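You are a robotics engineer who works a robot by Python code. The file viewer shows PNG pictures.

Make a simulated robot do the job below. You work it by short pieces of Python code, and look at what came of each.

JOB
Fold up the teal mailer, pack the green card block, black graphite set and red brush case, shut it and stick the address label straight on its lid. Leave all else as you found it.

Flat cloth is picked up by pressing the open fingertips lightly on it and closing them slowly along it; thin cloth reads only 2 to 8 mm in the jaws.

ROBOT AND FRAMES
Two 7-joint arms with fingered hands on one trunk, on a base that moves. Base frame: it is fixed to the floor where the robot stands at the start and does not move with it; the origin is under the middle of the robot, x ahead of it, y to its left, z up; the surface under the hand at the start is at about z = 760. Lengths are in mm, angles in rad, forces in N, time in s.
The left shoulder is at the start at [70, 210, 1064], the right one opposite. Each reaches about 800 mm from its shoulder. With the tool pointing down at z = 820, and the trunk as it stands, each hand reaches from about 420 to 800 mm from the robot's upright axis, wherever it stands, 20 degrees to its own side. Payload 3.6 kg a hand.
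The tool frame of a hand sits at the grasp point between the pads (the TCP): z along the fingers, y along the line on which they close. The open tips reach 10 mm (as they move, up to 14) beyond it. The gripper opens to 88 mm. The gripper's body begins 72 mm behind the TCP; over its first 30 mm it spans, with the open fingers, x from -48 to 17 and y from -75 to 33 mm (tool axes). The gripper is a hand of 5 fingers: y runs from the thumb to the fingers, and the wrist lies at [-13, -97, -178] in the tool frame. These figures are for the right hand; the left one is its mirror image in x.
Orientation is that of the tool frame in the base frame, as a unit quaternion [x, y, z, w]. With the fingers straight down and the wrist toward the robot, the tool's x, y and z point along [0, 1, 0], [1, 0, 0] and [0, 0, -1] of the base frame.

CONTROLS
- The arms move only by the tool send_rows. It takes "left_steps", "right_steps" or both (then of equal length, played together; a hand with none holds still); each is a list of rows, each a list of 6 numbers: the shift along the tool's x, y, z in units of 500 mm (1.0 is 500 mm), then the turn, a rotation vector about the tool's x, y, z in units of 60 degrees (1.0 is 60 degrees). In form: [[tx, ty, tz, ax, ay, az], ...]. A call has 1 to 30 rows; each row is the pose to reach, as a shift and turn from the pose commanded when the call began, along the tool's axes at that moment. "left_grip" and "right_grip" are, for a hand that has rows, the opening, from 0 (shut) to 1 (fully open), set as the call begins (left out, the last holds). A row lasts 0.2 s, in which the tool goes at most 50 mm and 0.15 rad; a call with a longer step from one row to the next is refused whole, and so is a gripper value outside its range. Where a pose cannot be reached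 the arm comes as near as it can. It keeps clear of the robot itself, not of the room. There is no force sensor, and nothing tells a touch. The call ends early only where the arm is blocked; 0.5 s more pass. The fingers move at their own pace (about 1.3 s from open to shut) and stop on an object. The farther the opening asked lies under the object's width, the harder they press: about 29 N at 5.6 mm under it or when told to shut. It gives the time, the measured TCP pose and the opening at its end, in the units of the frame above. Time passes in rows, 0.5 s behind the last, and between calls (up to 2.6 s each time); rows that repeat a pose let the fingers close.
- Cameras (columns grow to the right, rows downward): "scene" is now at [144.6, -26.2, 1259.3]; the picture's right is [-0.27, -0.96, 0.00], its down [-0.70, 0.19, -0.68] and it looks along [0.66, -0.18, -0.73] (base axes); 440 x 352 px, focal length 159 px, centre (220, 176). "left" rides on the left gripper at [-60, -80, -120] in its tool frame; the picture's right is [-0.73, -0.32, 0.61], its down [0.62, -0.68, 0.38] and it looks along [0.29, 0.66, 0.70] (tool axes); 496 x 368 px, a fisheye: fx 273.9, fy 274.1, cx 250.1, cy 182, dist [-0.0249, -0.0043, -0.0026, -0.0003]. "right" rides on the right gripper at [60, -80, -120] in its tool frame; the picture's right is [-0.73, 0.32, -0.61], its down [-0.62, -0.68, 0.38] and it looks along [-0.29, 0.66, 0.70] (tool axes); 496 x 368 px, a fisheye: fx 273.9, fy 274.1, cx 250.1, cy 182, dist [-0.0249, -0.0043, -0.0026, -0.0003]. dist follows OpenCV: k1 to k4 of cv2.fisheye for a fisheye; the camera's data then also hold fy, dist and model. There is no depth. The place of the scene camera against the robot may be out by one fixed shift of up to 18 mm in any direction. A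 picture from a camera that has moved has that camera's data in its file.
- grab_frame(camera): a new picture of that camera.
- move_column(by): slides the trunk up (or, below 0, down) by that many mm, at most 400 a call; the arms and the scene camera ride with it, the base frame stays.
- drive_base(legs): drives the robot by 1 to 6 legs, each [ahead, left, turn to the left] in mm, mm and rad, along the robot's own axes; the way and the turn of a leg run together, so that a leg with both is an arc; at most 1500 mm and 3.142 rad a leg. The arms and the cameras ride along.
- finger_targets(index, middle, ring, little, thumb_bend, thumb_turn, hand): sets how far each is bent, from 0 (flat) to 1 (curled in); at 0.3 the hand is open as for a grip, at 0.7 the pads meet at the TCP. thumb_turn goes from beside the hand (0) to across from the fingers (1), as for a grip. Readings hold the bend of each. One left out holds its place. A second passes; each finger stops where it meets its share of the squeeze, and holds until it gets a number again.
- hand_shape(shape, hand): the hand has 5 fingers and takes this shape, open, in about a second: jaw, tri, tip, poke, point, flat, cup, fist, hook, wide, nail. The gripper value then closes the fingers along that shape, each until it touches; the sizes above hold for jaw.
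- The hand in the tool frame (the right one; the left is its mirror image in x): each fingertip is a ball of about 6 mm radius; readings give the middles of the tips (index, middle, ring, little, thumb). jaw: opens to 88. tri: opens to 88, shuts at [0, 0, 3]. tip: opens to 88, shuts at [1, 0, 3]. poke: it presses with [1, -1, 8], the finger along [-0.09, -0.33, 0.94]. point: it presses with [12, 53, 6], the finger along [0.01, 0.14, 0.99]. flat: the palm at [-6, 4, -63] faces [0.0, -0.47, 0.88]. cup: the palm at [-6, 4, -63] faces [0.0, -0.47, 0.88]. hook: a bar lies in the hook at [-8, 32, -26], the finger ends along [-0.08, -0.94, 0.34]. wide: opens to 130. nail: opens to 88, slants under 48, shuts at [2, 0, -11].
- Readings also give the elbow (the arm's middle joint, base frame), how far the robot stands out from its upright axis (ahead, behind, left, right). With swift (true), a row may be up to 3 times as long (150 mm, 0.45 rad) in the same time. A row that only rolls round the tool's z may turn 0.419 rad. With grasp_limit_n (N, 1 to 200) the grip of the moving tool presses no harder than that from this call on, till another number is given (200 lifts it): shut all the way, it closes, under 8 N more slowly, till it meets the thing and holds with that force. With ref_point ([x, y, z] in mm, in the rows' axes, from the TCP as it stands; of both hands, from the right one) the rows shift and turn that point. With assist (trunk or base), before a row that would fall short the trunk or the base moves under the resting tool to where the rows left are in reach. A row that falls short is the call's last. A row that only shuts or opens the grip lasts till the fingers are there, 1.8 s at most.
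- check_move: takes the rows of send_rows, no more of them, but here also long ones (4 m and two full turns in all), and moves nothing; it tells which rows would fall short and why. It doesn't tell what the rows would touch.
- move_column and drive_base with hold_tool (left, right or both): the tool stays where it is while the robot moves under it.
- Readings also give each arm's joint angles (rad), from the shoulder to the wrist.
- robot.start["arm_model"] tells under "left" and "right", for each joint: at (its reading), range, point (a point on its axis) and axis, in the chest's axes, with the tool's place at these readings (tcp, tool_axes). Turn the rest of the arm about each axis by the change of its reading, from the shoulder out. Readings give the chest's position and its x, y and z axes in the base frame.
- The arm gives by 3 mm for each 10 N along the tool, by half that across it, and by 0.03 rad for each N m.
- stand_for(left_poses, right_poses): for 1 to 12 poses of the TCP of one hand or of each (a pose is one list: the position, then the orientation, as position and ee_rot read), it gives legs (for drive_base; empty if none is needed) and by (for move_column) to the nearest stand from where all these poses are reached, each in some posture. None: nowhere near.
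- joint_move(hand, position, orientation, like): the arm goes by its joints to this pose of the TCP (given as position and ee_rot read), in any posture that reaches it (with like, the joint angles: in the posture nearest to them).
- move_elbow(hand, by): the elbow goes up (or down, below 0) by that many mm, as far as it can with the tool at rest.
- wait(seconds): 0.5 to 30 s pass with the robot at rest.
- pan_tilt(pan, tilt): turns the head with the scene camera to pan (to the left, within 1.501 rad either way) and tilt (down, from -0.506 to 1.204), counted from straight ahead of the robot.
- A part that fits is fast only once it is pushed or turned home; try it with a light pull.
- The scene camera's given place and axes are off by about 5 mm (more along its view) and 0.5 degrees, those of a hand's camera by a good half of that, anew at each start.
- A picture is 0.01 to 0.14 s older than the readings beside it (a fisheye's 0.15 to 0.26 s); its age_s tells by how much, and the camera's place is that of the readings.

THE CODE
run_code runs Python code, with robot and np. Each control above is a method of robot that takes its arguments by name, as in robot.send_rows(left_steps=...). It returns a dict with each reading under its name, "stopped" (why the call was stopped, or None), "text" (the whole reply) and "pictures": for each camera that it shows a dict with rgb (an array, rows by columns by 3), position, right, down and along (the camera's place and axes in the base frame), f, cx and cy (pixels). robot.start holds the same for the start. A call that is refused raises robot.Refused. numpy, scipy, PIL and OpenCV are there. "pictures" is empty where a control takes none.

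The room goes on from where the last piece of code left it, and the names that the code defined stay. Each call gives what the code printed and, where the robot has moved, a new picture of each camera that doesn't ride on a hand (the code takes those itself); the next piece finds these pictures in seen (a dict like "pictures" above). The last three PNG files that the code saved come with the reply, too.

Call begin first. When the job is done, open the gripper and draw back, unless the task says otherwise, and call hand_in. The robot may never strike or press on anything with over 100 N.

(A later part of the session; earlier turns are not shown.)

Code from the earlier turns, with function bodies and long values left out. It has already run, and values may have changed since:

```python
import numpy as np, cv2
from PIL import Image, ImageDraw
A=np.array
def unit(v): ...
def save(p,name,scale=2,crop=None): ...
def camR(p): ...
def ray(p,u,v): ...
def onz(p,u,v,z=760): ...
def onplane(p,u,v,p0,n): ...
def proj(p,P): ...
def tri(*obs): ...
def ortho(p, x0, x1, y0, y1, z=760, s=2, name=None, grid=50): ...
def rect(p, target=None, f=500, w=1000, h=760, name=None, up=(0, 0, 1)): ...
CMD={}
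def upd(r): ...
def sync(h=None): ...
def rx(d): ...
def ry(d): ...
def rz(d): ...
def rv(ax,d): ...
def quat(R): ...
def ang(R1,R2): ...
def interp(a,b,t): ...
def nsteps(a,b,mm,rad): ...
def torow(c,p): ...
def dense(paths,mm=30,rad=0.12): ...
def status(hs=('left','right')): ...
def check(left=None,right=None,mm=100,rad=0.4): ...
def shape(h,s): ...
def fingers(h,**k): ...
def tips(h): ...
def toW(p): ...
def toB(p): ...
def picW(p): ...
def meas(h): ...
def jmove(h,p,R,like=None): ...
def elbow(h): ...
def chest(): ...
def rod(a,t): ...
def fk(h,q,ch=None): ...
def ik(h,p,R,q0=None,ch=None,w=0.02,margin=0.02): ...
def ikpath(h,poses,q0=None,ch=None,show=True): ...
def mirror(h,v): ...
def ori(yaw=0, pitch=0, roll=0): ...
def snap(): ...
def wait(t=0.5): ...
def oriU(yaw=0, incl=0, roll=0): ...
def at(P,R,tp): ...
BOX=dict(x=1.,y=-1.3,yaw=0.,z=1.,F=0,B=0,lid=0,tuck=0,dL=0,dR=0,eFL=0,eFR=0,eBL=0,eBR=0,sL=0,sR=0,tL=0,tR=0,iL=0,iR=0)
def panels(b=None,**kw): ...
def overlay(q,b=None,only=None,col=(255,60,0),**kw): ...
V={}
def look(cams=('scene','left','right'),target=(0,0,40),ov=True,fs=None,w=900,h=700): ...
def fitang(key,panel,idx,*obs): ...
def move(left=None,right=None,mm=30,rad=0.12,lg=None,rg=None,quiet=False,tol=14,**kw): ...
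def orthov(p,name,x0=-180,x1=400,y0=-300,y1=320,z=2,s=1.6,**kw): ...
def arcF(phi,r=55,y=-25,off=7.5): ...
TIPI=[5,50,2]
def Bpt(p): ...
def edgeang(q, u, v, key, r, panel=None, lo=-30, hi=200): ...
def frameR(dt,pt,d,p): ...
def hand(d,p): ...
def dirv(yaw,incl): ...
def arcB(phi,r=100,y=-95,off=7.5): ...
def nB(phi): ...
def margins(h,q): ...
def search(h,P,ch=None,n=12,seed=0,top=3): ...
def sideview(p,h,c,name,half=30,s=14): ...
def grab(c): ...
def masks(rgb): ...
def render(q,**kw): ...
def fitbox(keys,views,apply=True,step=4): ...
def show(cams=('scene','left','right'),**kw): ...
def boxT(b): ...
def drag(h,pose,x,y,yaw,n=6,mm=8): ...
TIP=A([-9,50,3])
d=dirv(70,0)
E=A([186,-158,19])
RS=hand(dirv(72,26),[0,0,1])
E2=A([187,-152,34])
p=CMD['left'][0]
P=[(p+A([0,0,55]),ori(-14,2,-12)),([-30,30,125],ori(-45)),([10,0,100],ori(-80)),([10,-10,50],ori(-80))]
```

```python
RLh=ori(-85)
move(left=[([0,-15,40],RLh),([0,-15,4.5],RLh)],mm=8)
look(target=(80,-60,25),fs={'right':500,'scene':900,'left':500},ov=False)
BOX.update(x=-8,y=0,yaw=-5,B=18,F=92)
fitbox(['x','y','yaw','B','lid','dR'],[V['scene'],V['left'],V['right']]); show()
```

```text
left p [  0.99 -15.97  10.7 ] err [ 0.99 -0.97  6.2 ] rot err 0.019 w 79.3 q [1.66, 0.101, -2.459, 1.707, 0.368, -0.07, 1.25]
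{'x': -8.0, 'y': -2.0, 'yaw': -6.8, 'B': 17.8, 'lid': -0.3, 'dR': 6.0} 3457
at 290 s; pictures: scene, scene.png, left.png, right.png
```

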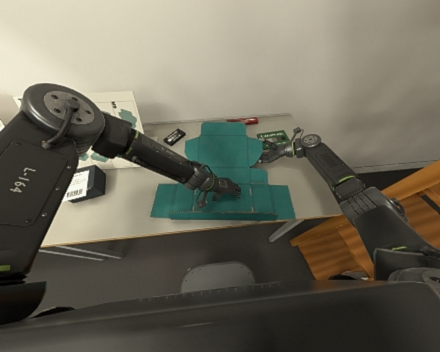

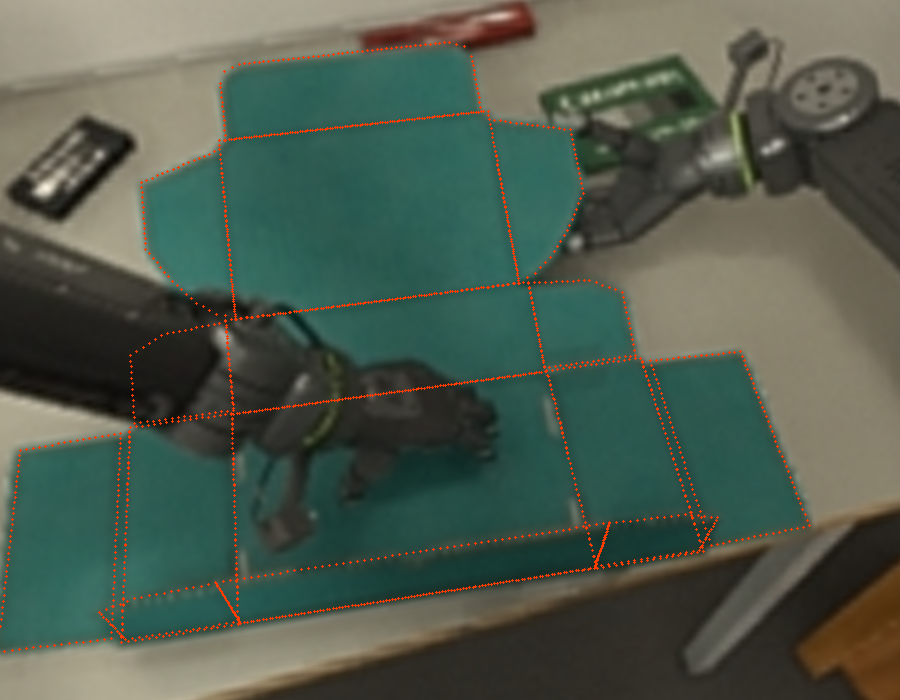

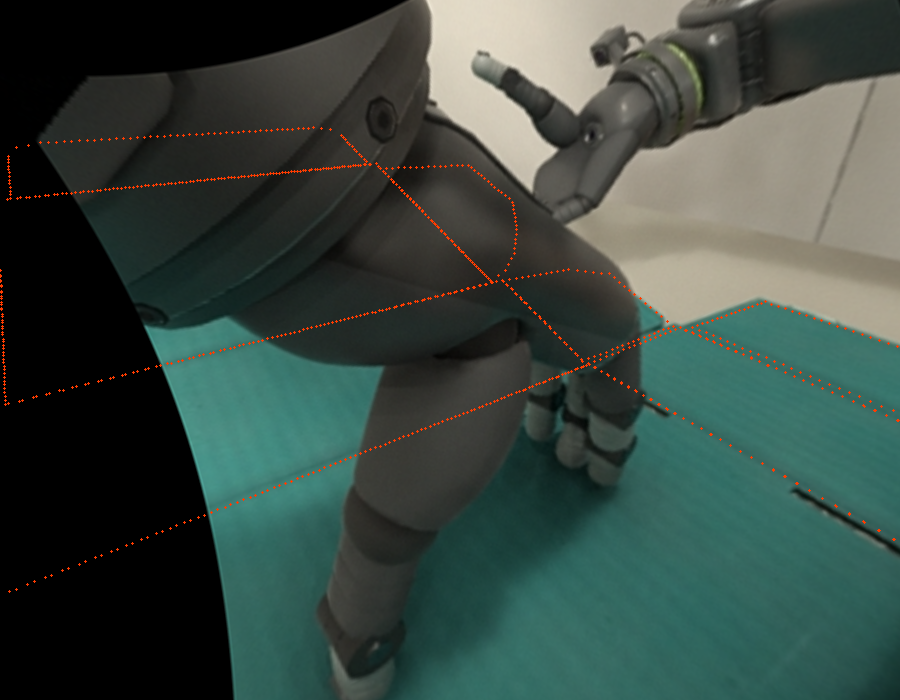

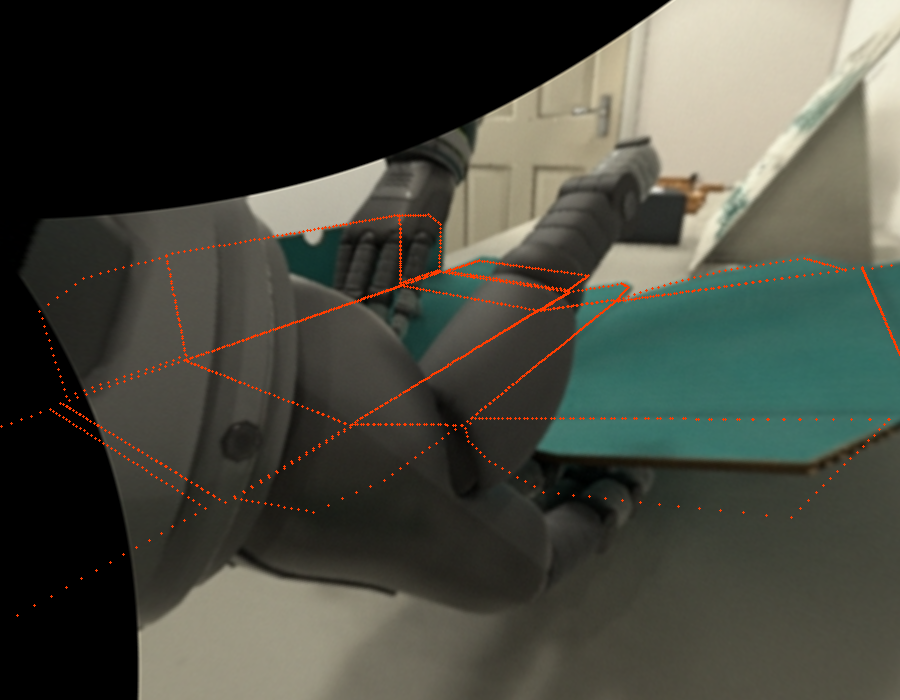

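```python
def poseB(phi,s,y,al,psi,off=7.5,tip=TIP,roll=None):
    Q=rz(BOX['yaw']); a=np.radians(phi if roll is None else roll); sv=A([np.cos(a),0,np.sin(a)]); n=A([-np.sin(a),0,np.cos(a)]); t=A([0,1,0])
    al,psi=np.radians(al),np.radians(psi)
    d=(t*np.cos(psi)+sv*np.sin(psi))*np.cos(al)-n*np.sin(al)
    return at(arcB(phi,s,y,off),hand(Q@d,Q@n),tip)
K=[(24,128,-116,20,11,8),(31,120,-106,14,10,20),(38,114,-99,9,6,32),(45,110,-95,5,0,43),(52,107,-95,5,-4,52),(60,105,-95,5,-8,60)]
P=[poseB(*k[:5],roll=k[5]) for k in K]
P2=[poseB(p,102,-95,5,-8-(p-60)*0.45) for p in (70,80,90,100,115,130)]
ikpath('right',P+P2); check(right=P+P2)
move(right=P,mm=8,rad=0.08)
look(target=(80,-60,60),fs={'right':500,'scene':900,'left':500},ov=False)
BOX.update(B=58,dR=5)
fitbox(['x','y','yaw','B','lid','dR'],[V['scene'],V['left'],V['right']]); show()
```

```text
[ 171. -159.   95.] e 0.0 a 0.00 q [ 0.53  0.68 -0.58  1.08  2.17 -1.1   1.35] elb [-188. -344.  207.] wr [  94. -344.  128.]
[ 149. -151.  102.] e 0.0 a 0.00 q [ 0.43  0.64 -0.48  1.1   2.25 -1.13  1.05] elb [-205. -336.  188.] wr [  76. -340.  104.]
[ 131. -146.  107.] e 0.0 a 0.00 q [ 0.47  0.63 -0.54  1.02  2.38 -1.23  0.74] elb [-196. -332.  191.] wr [  78. -341.   90.]
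[ 116. -142.  111.] e 0.0 a 0.00 q [ 0.58  0.66 -0.72  0.94  2.51 -1.33  0.48] elb [-178. -336.  207.] wr [  92. -342.   93.]
[ 101. -139.  116.] e 0.0 a 0.00 q [ 0.57  0.72 -0.76  1.05  2.5  -1.29  0.37] elb [-185. -351.  215.] wr [  88. -342.  110.]
[  85. -137.  122.] e 0.0 a 0.00 q [ 0.54  0.78 -0.75  1.18  2.45 -1.24  0.29] elb [-197. -365.  221.] wr [  80. -339.  129.]
[  64. -133.  124.] e 0.0 a 0.00 q [ 0.47  0.85 -0.69  1.35  2.37 -1.17  0.21] elb [-216. -381.  226.] wr [  63. -334.  150.]
[  43. -129.  126.] e 0.0 a 0.00 q [ 0.38  0.91 -0.61  1.52  2.27 -1.08  0.15] elb [-238. -395.  230.] wr [  41. -327.  170.]
[  22. -125.  124.] e 0.0 a 0.00 q [ 0.25  0.96 -0.51  1.69  2.14 -0.98  0.1 ] elb [-263. -405.  232.] wr [  12. -318.  186.]
[   2. -121.  118.] e 0.0 a 0.00 q [ 0.1   1.   -0.4   1.86  2.01 -0.86  0.06] elb [-291. -414.  235.] wr [ -21. -307.  197.]
[ -27. -115.  103.] e 0.0 a 0.00 q [-0.14  1.06 -0.31  2.07  1.79 -0.61 -0.02] elb [-330. -426.  249.] wr [ -77. -287.  197.]
[ -50. -110.   79.] e 0.0 a 0.00 q [-0.37  1.09 -0.28  2.21  1.42 -0.31  0.01] elb [-363. -430.  258.] wr [-136. -264.  179.]
every row is in reach
right fingertips at the last pose, as now bent (base frame): [[519.0, -471.0, 855.0], [526.0, -478.0, 845.0], [534.0, -489.0, 840.0], [533.0, -510.0, 840.0], [436.0, -517.0, 824.0]]
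right p [  83.67 -134.79  123.7 ] err [-1.29  1.84  1.93] rot err 0.007 w 79.9 q [0.449, 0.712, -0.534, 1.206, 2.283, -1.297, 0.372]
{'x': -11.1, 'y': 1.7, 'yaw': -7.2, 'B': 62.7, 'lid': 0.4, 'dR': 5.6} 108017
at 300 s; pictures: scene, scene.png, left.png, right.png
```

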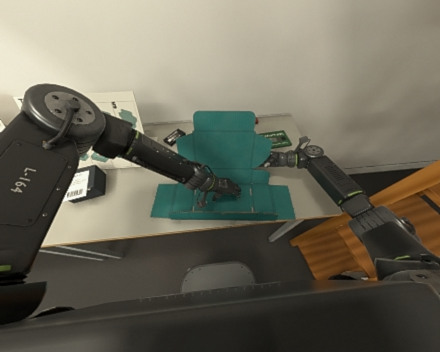

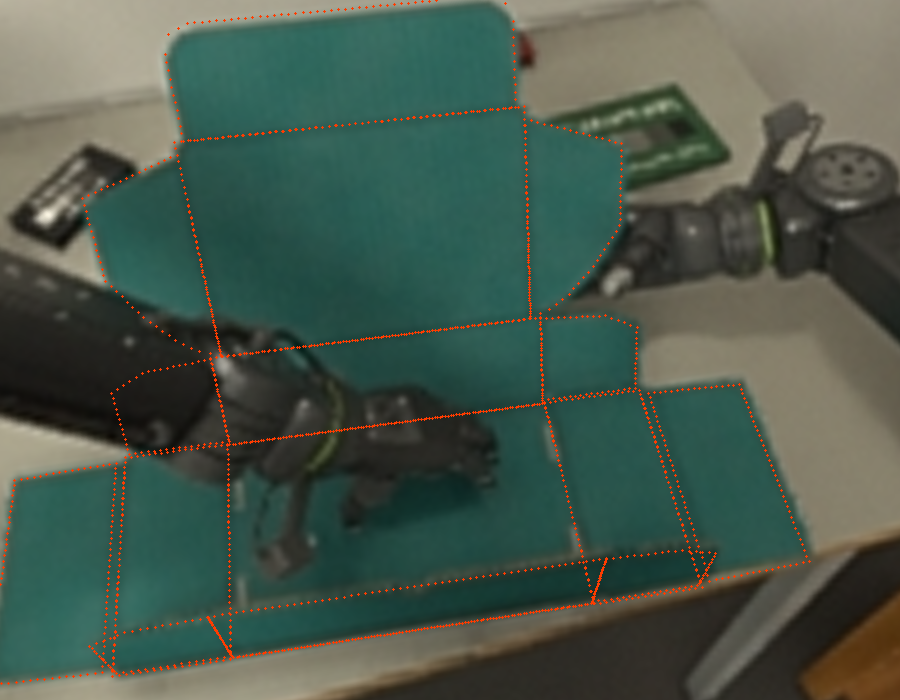

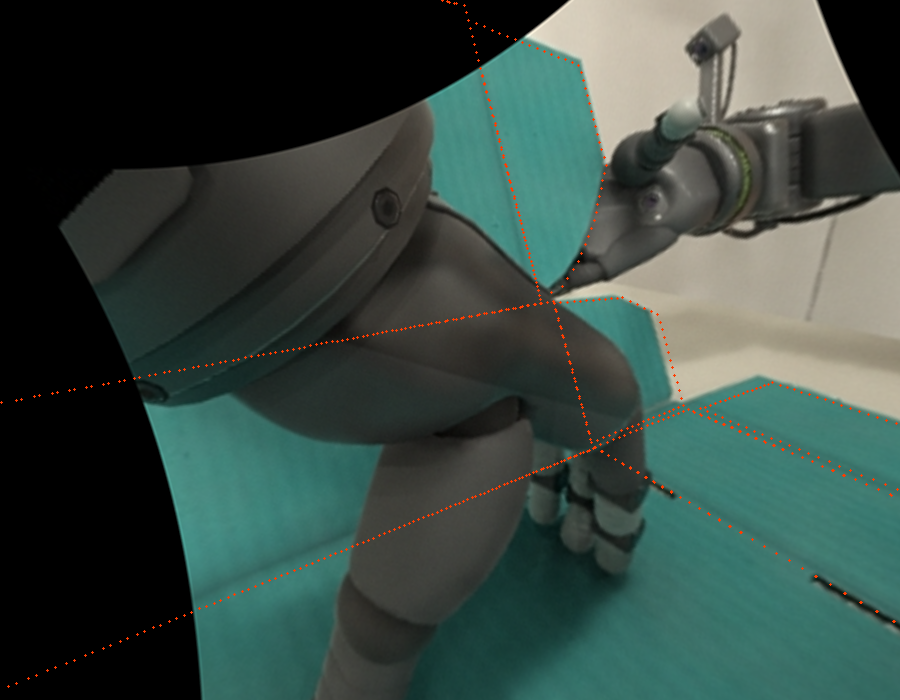

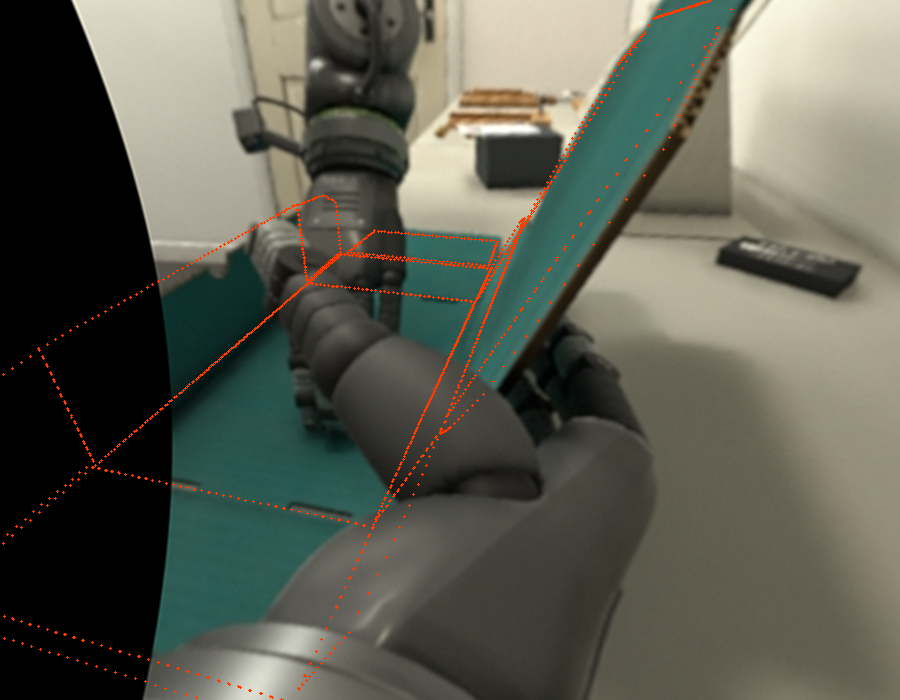

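```python
BOX.update(x=-8,y=-2,yaw=-6.8)
move(right=[poseB(p,100,-95,4,-8-(p-60)*0.45) for p in (65,70,75,80,85)],mm=8,rad=0.08)
move(right=[poseB(p,95,-95,2,-12) for p in (75,65,55,50)],mm=10,rad=0.08)
RL2=ori(-30); H2=Bpt([-28,-45,0]); H2[2]=4.5
P=[([0,-15,35],RLh),([-15,-25,100],ori(-60)),(H2+A([0,0,90]),RL2),(H2,RL2)]
ikpath('left',P); check(left=P)
move(left=P[:3],lg=0.62)
look(target=(40,-60,60),fs={'right':500,'scene':900,'left':500},ov=False)
BOX.update(B=50,dR=5)
fitbox(['x','y','yaw','B','lid'],[V['scene']]); show()
```

```text
right p [  32.5  -127.33  125.2 ] err [-0.63  0.7   1.44] rot err 0.004 w 79.9 q [0.281, 0.885, -0.482, 1.599, 2.142, -1.091, 0.152]
right p [  99.93 -139.18  108.7 ] err [-1.24  0.46  0.88] rot err 0.004 w 85.0 q [0.721, 0.695, -0.937, 0.906, 2.499, -1.415, 0.36]
[  0 -15  35] e 0.0 a 0.00 q [ 1.74  0.09 -2.46  1.74  0.76 -0.06  0.92] elb [-28. 267. 438.] wr [  4.  83. 213.]
[-15 -25 100] e 0.0 a 0.00 q [ 1.53  0.35 -1.98  2.02  0.76 -0.77  1.01] elb [-37. 337. 386.] wr [-53.  65. 278.]
[-41. -43.  94.] e 0.0 a 0.00 q [ 1.63  0.08 -2.1   2.08  0.64 -1.17  1.84] elb [-26. 256. 412.] wr [-119.   16.  272.]
[-41. -43.   4.] e 0.0 a 0.00 q [ 1.3   0.11 -2.11  1.9   0.39 -1.17  1.73] elb [-42. 267. 312.] wr [-119.   16.  182.]
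every row is in reach
left fingertips at the last pose, as now bent (base frame): [[524.0, -454.0, 762.0], [530.0, -441.0, 761.0], [536.0, -428.0, 764.0], [539.0, -416.0, 780.0], [434.0, -411.0, 764.0]]
left p [-39.79 -44.82  95.1 ] err [ 1.34 -1.45  0.6 ] rot err 0.005 w 54.6 q [1.531, 0.12, -2.016, 2.093, 0.614, -1.251, 1.751]
{'x': -10.6, 'y': -0.6, 'yaw': -7.5, 'B': 52.7, 'lid': 1.8} 5947
at 312 s; pictures: scene, scene.png, left.png, right.png
```

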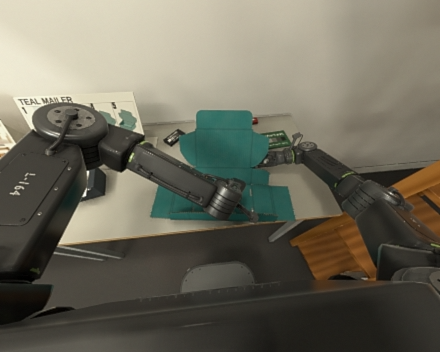

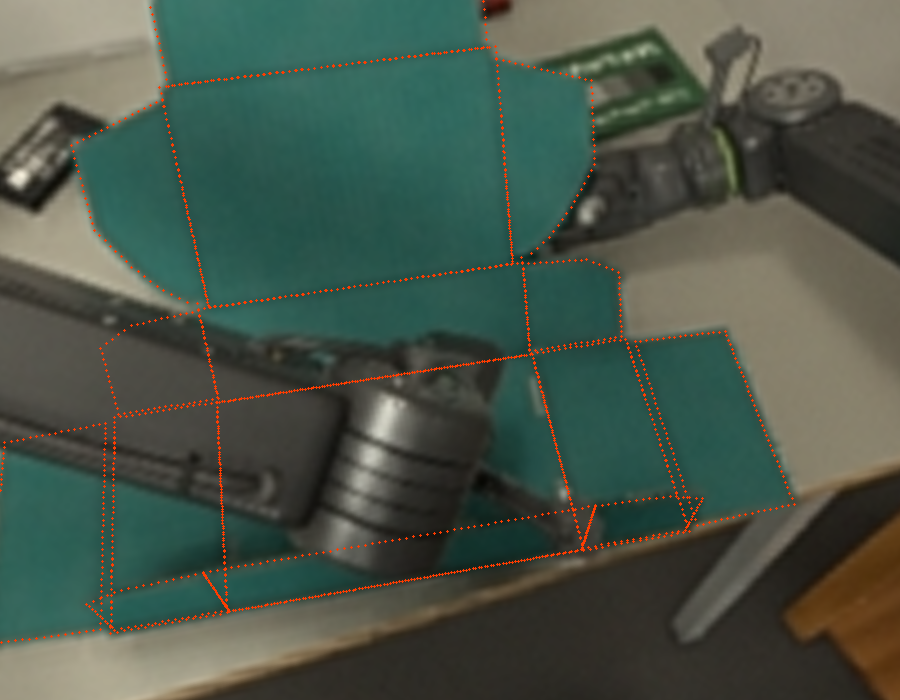

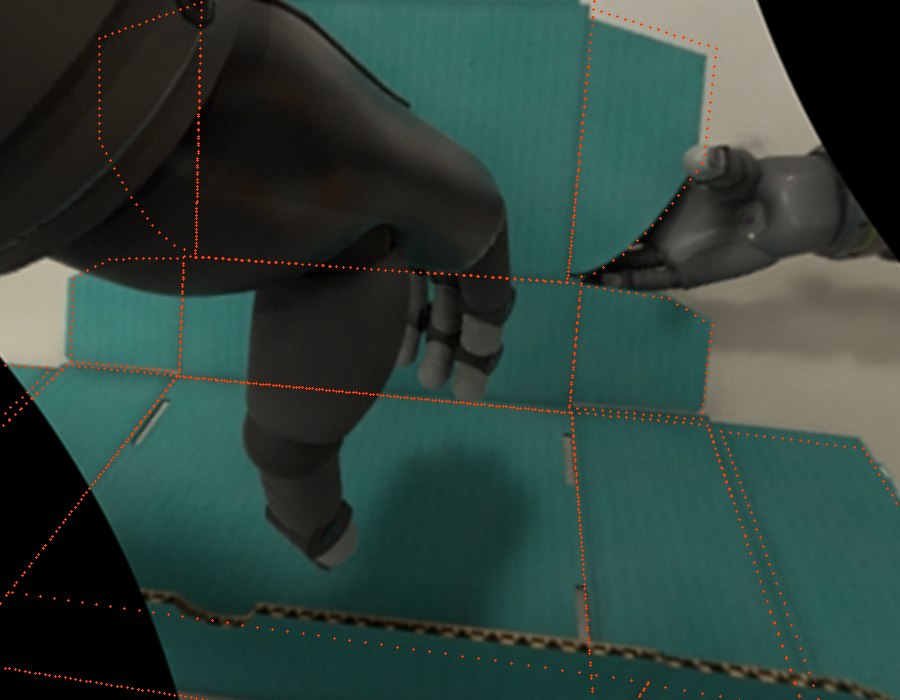

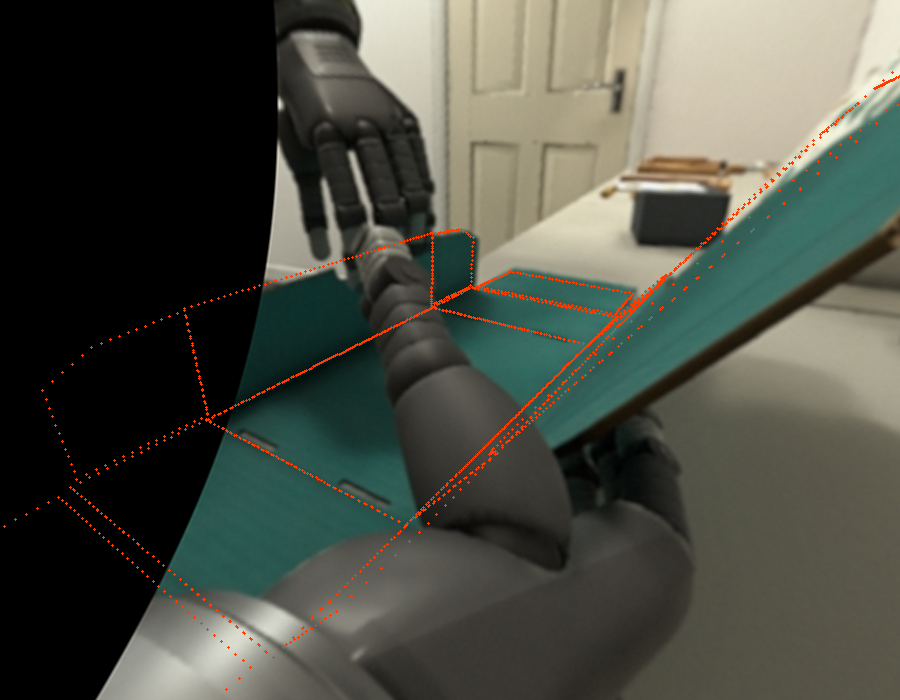

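```python
BOX.update(x=-8,y=-2,yaw=-7)
r=upd(robot.move_elbow(hand='left',by=-280)); print(r['stopped'],elbow('left')); status(['left'])
check(left=(H2,RL2))
```

```text
None [-44.02 293.13 308.5 ]
left p [-40.96 -44.46  94.3 ] err [ 0.17 -1.09 -0.2 ] rot err 0.007 w 54.6 q [1.251, 0.215, -1.782, 2.093, 0.517, -1.415, 1.484]
every row is in reach
left fingertips at the last pose, as now bent (base frame): [[509.0, -448.0, 761.0], [515.0, -435.0, 761.0], [521.0, -422.0, 764.0], [527.0, -411.0, 775.0], [449.0, -418.0, 761.0]]
at 313 s; pictures: scene
```

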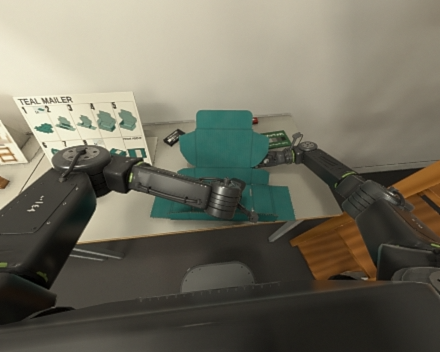

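```python
def armcaps(h,q,ch=None):
    P,Q,pts=fk(h,q,ch); fl=P+Q@mirror(h,[-13,-47,-115]); cam=P+Q@mirror(h,[60,-80,-120])
    return [(pts[3],pts[5],45),(pts[5],pts[5],50),(pts[5],fl,36),(cam,cam,20)]
def clearance(h,q,names,ch=None,**kw):
    Pn=panels(**kw)[0]; best=(1e9,None)
    for nme in names:
        pl=Pn[nme]; c=pl.mean(0); S=[]
        for i in range(len(pl)):
            a,b=pl[i],pl[(i+1)%len(pl)]
            for t in np.linspace(0,1,8):
                for u in (1,0.7,0.35): S.append(c+u*(a+(b-a)*t-c))
        S=A(S)
        for j,(a,b,r) in enumerate(armcaps(h,q,ch)):
            v=b-a; t=np.clip((S-a)@v/max(v@v,1e-9),0,1); d=np.linalg.norm(S-a-t[:,None]*v,axis=1).min()-r
            if d<best[0]: best=(round(float(d)),nme,j)
    return best
c0,Rc=chest()
for dx in(0,-60):
  for yaw,roll in((-30,0),(-15,0),(-7,0),(-7,-10)):
    ch=(c0+A([dx,0,0]),Rc); q,e,a,pts=ik('left',H2,ori(yaw,0,roll),ch=ch)
    print(dx,yaw,roll,'e %.1f'%e,q,pts[3].round(),[clearance('left',q,['lid','tuck','dL'],ch,B=b,lid=0) for b in(110,120,127)])
```

```text
0 -30 0 e 0.0 [ 1.21  0.16 -2.02  1.9   0.35 -1.21  1.63] [-50. 280. 288.] [(44, 'tuck', 0), (-3, 'tuck', 0), (-35, 'tuck', 0)]
0 -15 0 e 0.0 [ 1.4  -0.04 -2.21  1.87  0.52 -1.29  2.09] [-35. 221. 339.] [(20, 'tuck', 0), (-23, 'tuck', 0), (-45, 'tuck', 0)]
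0 -7 0 e 0.0 [ 1.47 -0.14 -2.27  1.84  0.64 -1.31  2.27] [-36. 192. 359.] [(16, 'tuck', 0), (-21, 'tuck', 0), (-42, 'tuck', 0)]
0 -7 -10 e 0.0 [ 1.23  0.11 -2.08  1.91  0.35 -1.33  2.14] [-47. 266. 294.] [(44, 'tuck', 0), (-1, 'tuck', 0), (-33, 'tuck', 0)]
-60 -30 0 e 0.0 [ 1.16  0.21 -1.88  1.74  0.42 -1.09  1.41] [-116.  292.  279.] [(61, 'lid', 2), (22, 'tuck', 0), (-13, 'tuck', 0)]
-60 -15 0 e 0.0 [ 1.21  0.12 -1.95  1.72  0.44 -1.26  1.71] [-109.  265.  289.] [(66, 'lid', 2), (20, 'tuck', 0), (-14, 'tuck', 0)]
-60 -7 0 e 0.0 [ 1.31  0.03 -2.06  1.69  0.55 -1.29  1.94] [-100.  239.  316.] [(59, 'tuck', 0), (10, 'tuck', 0), (-20, 'tuck', 0)]
-60 -7 -10 e 0.0 [ 1.16  0.18 -1.91  1.76  0.37 -1.21  1.9 ] [-116.  286.  277.] [(71, 'lid', 2), (30, 'tuck', 0), (-5, 'tuck', 0)]
at 313 s; pictures: none, as the robot has not moved
```

```python
move(left=[(H2+A([0,0,25]),RL2)],mm=15); move(left=(H2,RL2),mm=6); print(tips('left'),elbow('left'))
def kB(p): return poseB(p,np.interp(p,[50,90,130],[95,76,68]),-95,np.interp(p,[50,90],[2,-4]),np.interp(p,[50,90,130],[-12,-25,-35]))
move(right=[kB(p) for p in range(55,121,5)],mm=8,rad=0.08)
look(target=(20,-60,80),fs={'right':420,'scene':800,'left':420},ov=False)
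BOX.update(B=118,dR=0,lid=0); show()
```

```text
left p [-39.73 -45.84  29.3 ] err [ 1.4  -2.47 -0.2 ] rot err 0.005 w 54.6 q [1.183, 0.19, -1.922, 1.963, 0.384, -1.288, 1.548]
left p [-40.4  -44.84  12.6 ] err [ 0.73 -1.47  8.1 ] rot err 0.004 w 53.9 q [1.148, 0.188, -1.936, 1.918, 0.342, -1.257, 1.546]
[[-14.44 -65.51   8.86]
 [ -7.93 -52.77   9.3 ]
 [  1.28 -41.35  12.66]
 [  7.36 -30.93  23.8 ]
 [-71.15 -27.5   10.92]] [-59.04 285.65 275.2 ]
right p [ -16.71 -122.67   74.8 ] err [ 0.54 -1.04  2.28] rot err 0.011 w 76.6 q [0.281, 1.189, -0.829, 1.929, 2.101, -0.532, -0.312]
at 325 s; pictures: scene, scene.png, left.png, right.png
```

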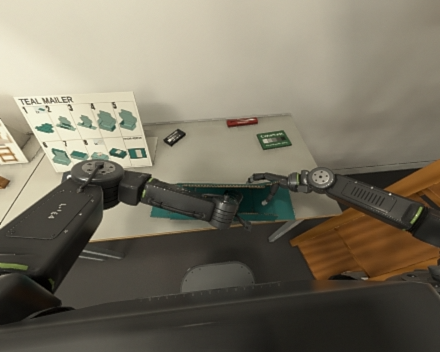

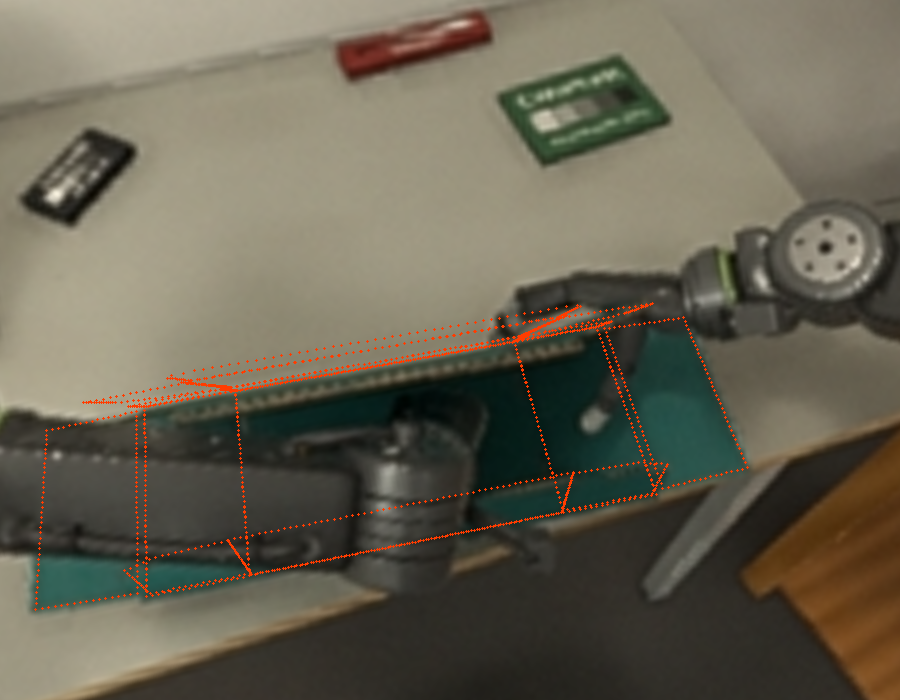

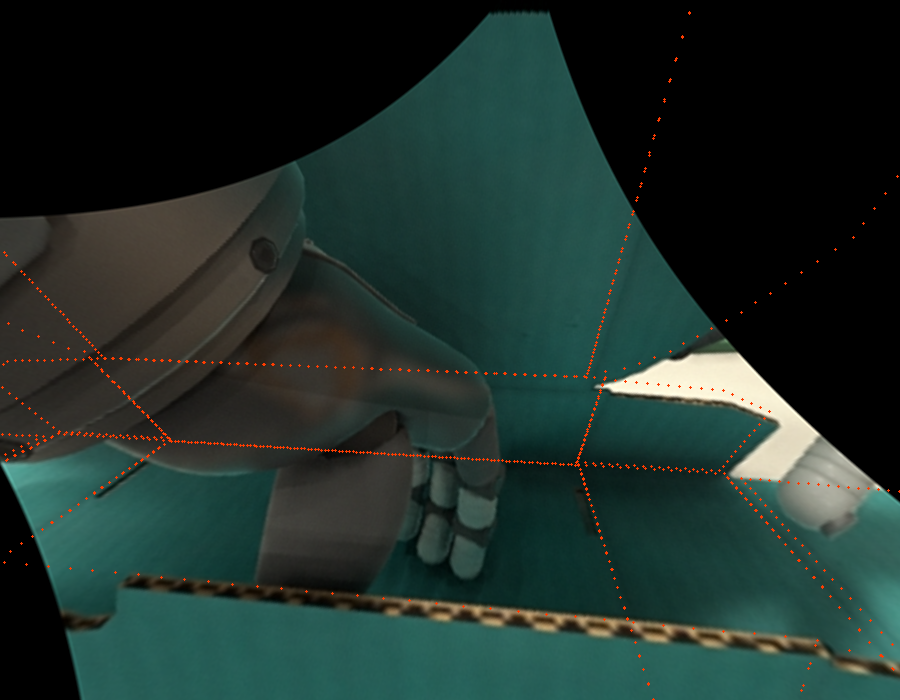

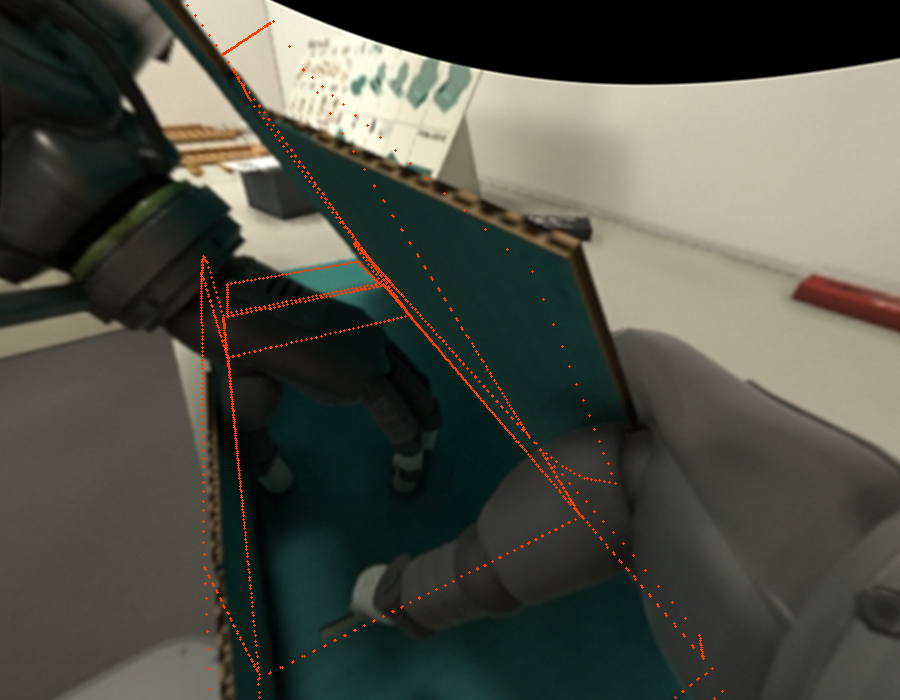

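```python
print(edgeang(V['left'],540,383,'B',73,lo=60))
move(right=[kB(p) for p in (122,124)],mm=5)
look(('left',),target=(20,-60,80),fs={'left':420},ov=False); Va=V['left']; Image.fromarray(overlay(Va,B=126)).save('a.png')
move(right=[kB(p) for p in (115,105,95,85,76)],mm=10,rad=0.1)
look(('left','right'),target=(40,-60,80),fs={'right':420,'scene':800,'left':420},ov=False)
BOX.update(B=90,dR=0,lid=0); show(('left','right'))
```

```text
[(121.5, -91)]
right p [ -19.93 -121.03   69.7 ] err [ 1.71 -0.41  2.72] rot err 0.015 w 75.2 q [0.23, 1.201, -0.815, 1.962, 2.091, -0.463, -0.377]
right p [  49.84 -134.19  109.8 ] err [-0.92 -0.45 -0.17] rot err 0.003 w 77.0 q [0.607, 0.878, -0.878, 1.316, 2.351, -1.222, 0.12]
at 334 s; pictures: scene, a.png, left.png, right.png
```

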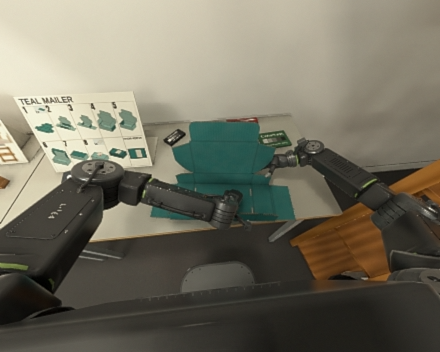

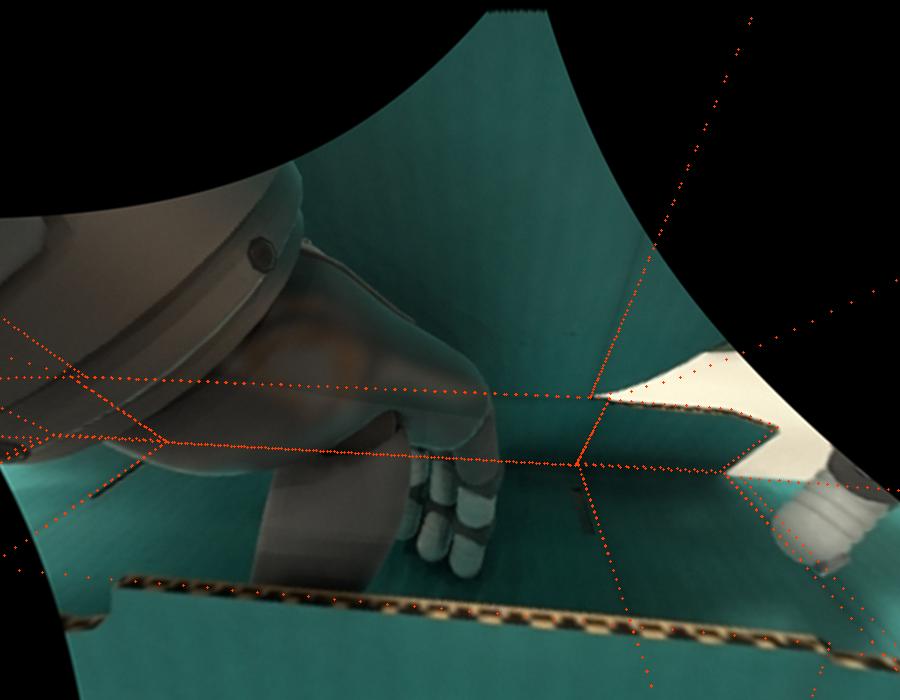

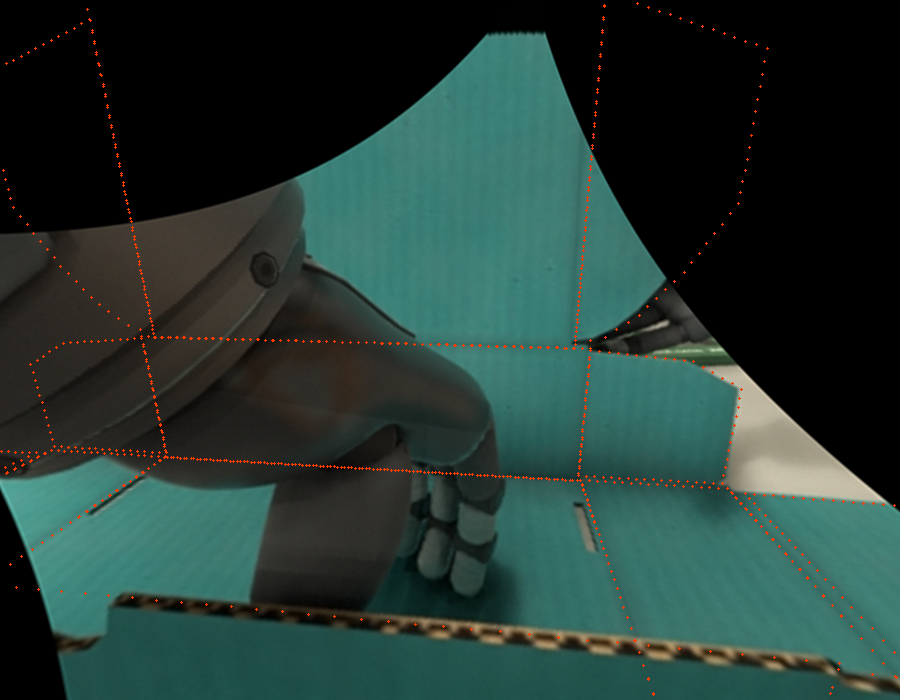

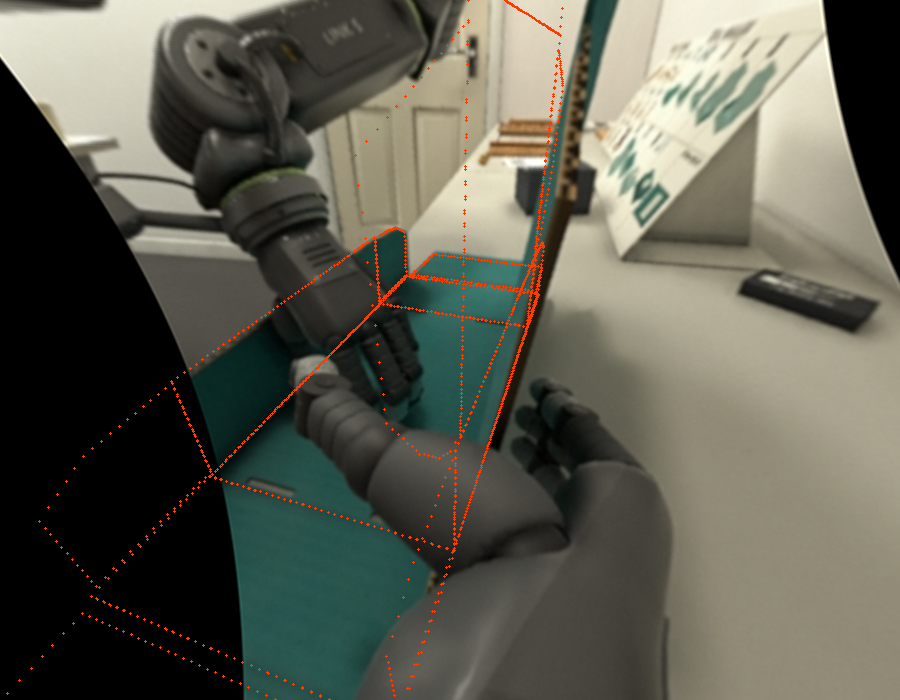

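```python
p,R=CMD['right']; Q=rz(BOX['yaw'])
move(right=(p+Q@A([0,-105,15]),R),mm=15)
RLh=ori(-80); HL=Bpt([-12,48,0]); HL[2]=5
move(left=[(H2+A([5,0,30]),RL2),(HL+A([0,-20,45]),ori(-60)),(HL+A([0,0,25]),RLh)],mm=20)
move(left=(HL+A([0,0,25]),RLh),lg=1); 
look(target=(10,-60,60),fs={'right':420,'scene':900,'left':420},ov=False)
BOX.update(B=88,lid=-4); fitbox(['x','y','yaw','B','lid','F'],[V['scene'],V['left']]); show()
```

```text
right p [  38.52 -237.71  126.5 ] err [0.55 0.26 1.53] rot err 0.004 w 87.7 q [0.759, 1.047, -1.108, 1.136, 2.597, -1.41, -0.089]
left p [-14.54  44.42  30.7 ] err [-0.48 -2.68  0.7 ] rot err 0.006 w 55.1 q [1.639, 0.398, -2.351, 1.934, 0.782, -0.251, 0.693]
left p [-14.65  44.33  30.4 ] err [-0.59 -2.77  0.4 ] rot err 0.004 w 83.1 q [1.639, 0.396, -2.353, 1.932, 0.784, -0.251, 0.695]
{'x': -7.2, 'y': 0.1, 'yaw': -6.7, 'B': 87.5, 'lid': -3.6, 'F': 92.5} 6931
at 346 s; pictures: scene, scene.png, left.png, right.png
```

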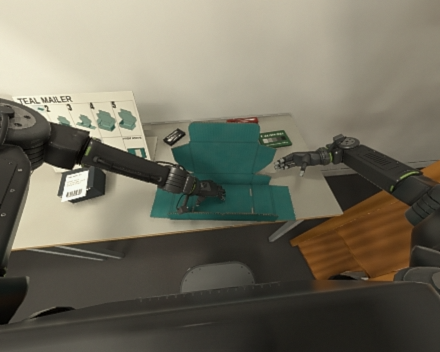

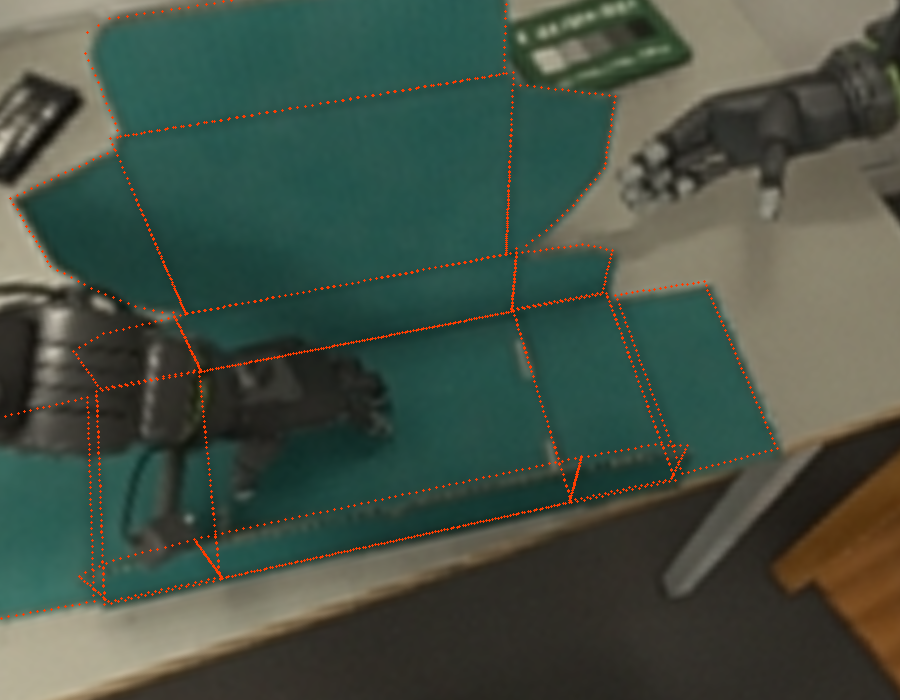

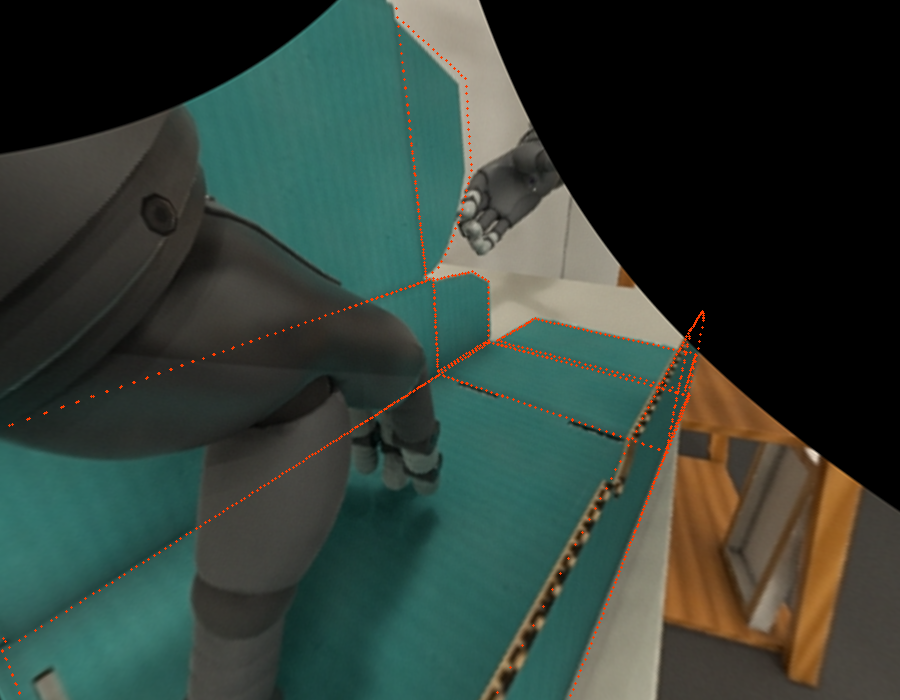

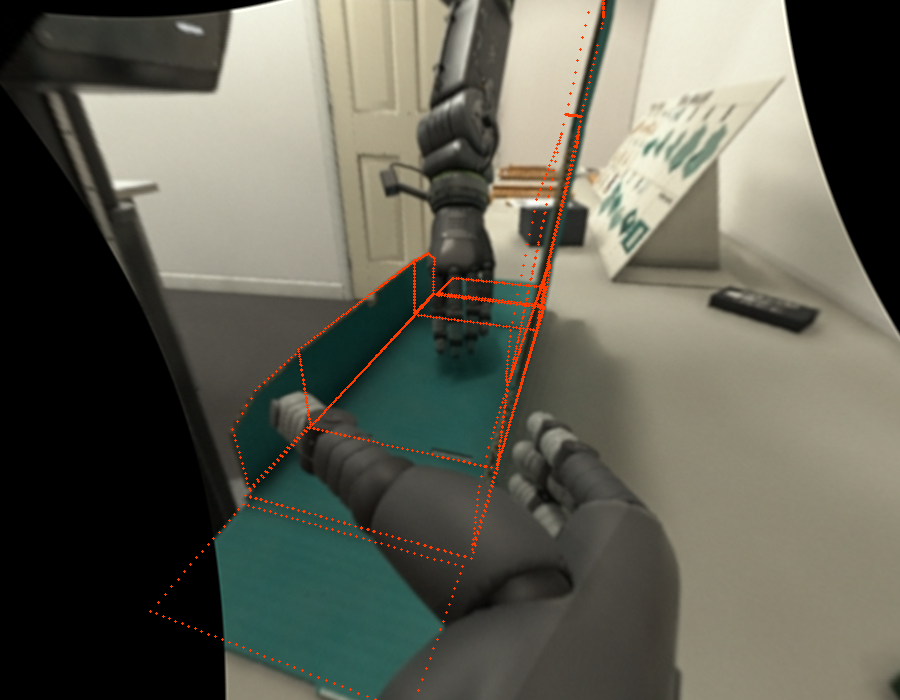

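```python
BOX.update(x=-7.5,y=-1)
move(left=(HL,RLh),mm=8)
def Bdir(v): return rz(BOX['yaw'])@A(v,float)
def earpt(k,side,th,r=55,z=45,off=7.5):
    sx=1 if k=='B' else -1; sy=1 if side=='L' else -1; a=np.radians(th)
    hx=78+z*np.cos(np.radians(BOX[k]))
    return Bpt([sx*(hx-r*np.sin(a)+off*np.cos(a)),sy*(117.5+r*np.cos(a)+off*np.sin(a)),z])
def sidehand(h,yaw,incl):
    # thumb side up; the palm faces left for the right hand, right for the left hand
    return hand(Bdir(dirv(yaw,incl)),Bdir(dirv(yaw+(90 if h=='right' else -90),0)))
def kEBR(th,**k): return at(earpt('B','R',th,**k),sidehand('right',np.interp(th,[40,125],[88,68]),45),TIPI)
P=[at(earpt('B','R',-12,r=95,z=60),sidehand('right',88,45),TIPI),kEBR(-10)]
P2=[kEBR(t) for t in range(0,126,9)]+[kEBR(125)]
ikpath('right',P+P2[::4]); check(right=P+P2[::2])
move(right=P,mm=15); move(right=P2,mm=10,rad=0.1)
look(target=(10,-110,40),fs={'right':500,'scene':1200,'left':600},ov=False); show(eBR=125)
```

```text
left p [-13.73  45.93  11.5 ] err [ 0.33 -1.18  6.5 ] rot err 0.016 w 82.5 q [1.557, 0.415, -2.325, 1.885, 0.73, -0.241, 0.677]
[  33. -241.   82.] e 0.0 a 0.00 q [ 0.79  1.19 -1.16  1.47  2.18 -1.04  0.03] elb [-229. -438.  320.] wr [  40. -394.  215.]
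[  27. -201.   67.] e 0.0 a 0.00 q [ 0.74  1.15 -1.14  1.56  2.09 -0.95  0.13] elb [-227. -432.  306.] wr [  34. -355.  200.]
[  17. -202.   67.] e 0.0 a 0.00 q [ 0.68  1.18 -1.1   1.6   2.08 -0.95  0.14] elb [-236. -436.  307.] wr [  24. -356.  200.]
[ -16. -192.   67.] e 0.0 a 0.00 q [ 0.57  1.25 -1.05  1.75  2.05 -0.87  0.17] elb [-258. -446.  315.] wr [  -8. -346.  200.]
[ -39. -159.   67.] e 0.0 a 0.00 q [ 0.49  1.32 -1.05  1.95  1.9  -0.64  0.43] elb [-275. -453.  325.] wr [ -51. -312.  200.]
[ -41. -118.   67.] e 0.0 a 0.00 q [ 0.45  1.28 -1.06  2.1   1.48 -0.51  0.93] elb [-275. -449.  314.] wr [ -76. -268.  200.]
every row is in reach
right fingertips at the last pose, as now bent (base frame): [[539.0, -475.0, 808.0], [535.0, -484.0, 797.0], [534.0, -495.0, 789.0], [534.0, -516.0, 790.0], [449.0, -490.0, 848.0]]
right p [  26.11 -200.03   67.  ] err [-0.66  1.39  0.02] rot err 0.005 w 87.7 q [0.801, 1.169, -1.232, 1.578, 2.121, -0.923, 0.119]
right p [ -35.03 -106.5    70.3 ] err [-0.82 -6.14  3.32] rot err 0.017 w 80.9 q [0.738, 1.292, -1.408, 2.145, 1.215, -0.389, 1.292]
at 358 s; pictures: scene, scene.png, left.png, right.png
```

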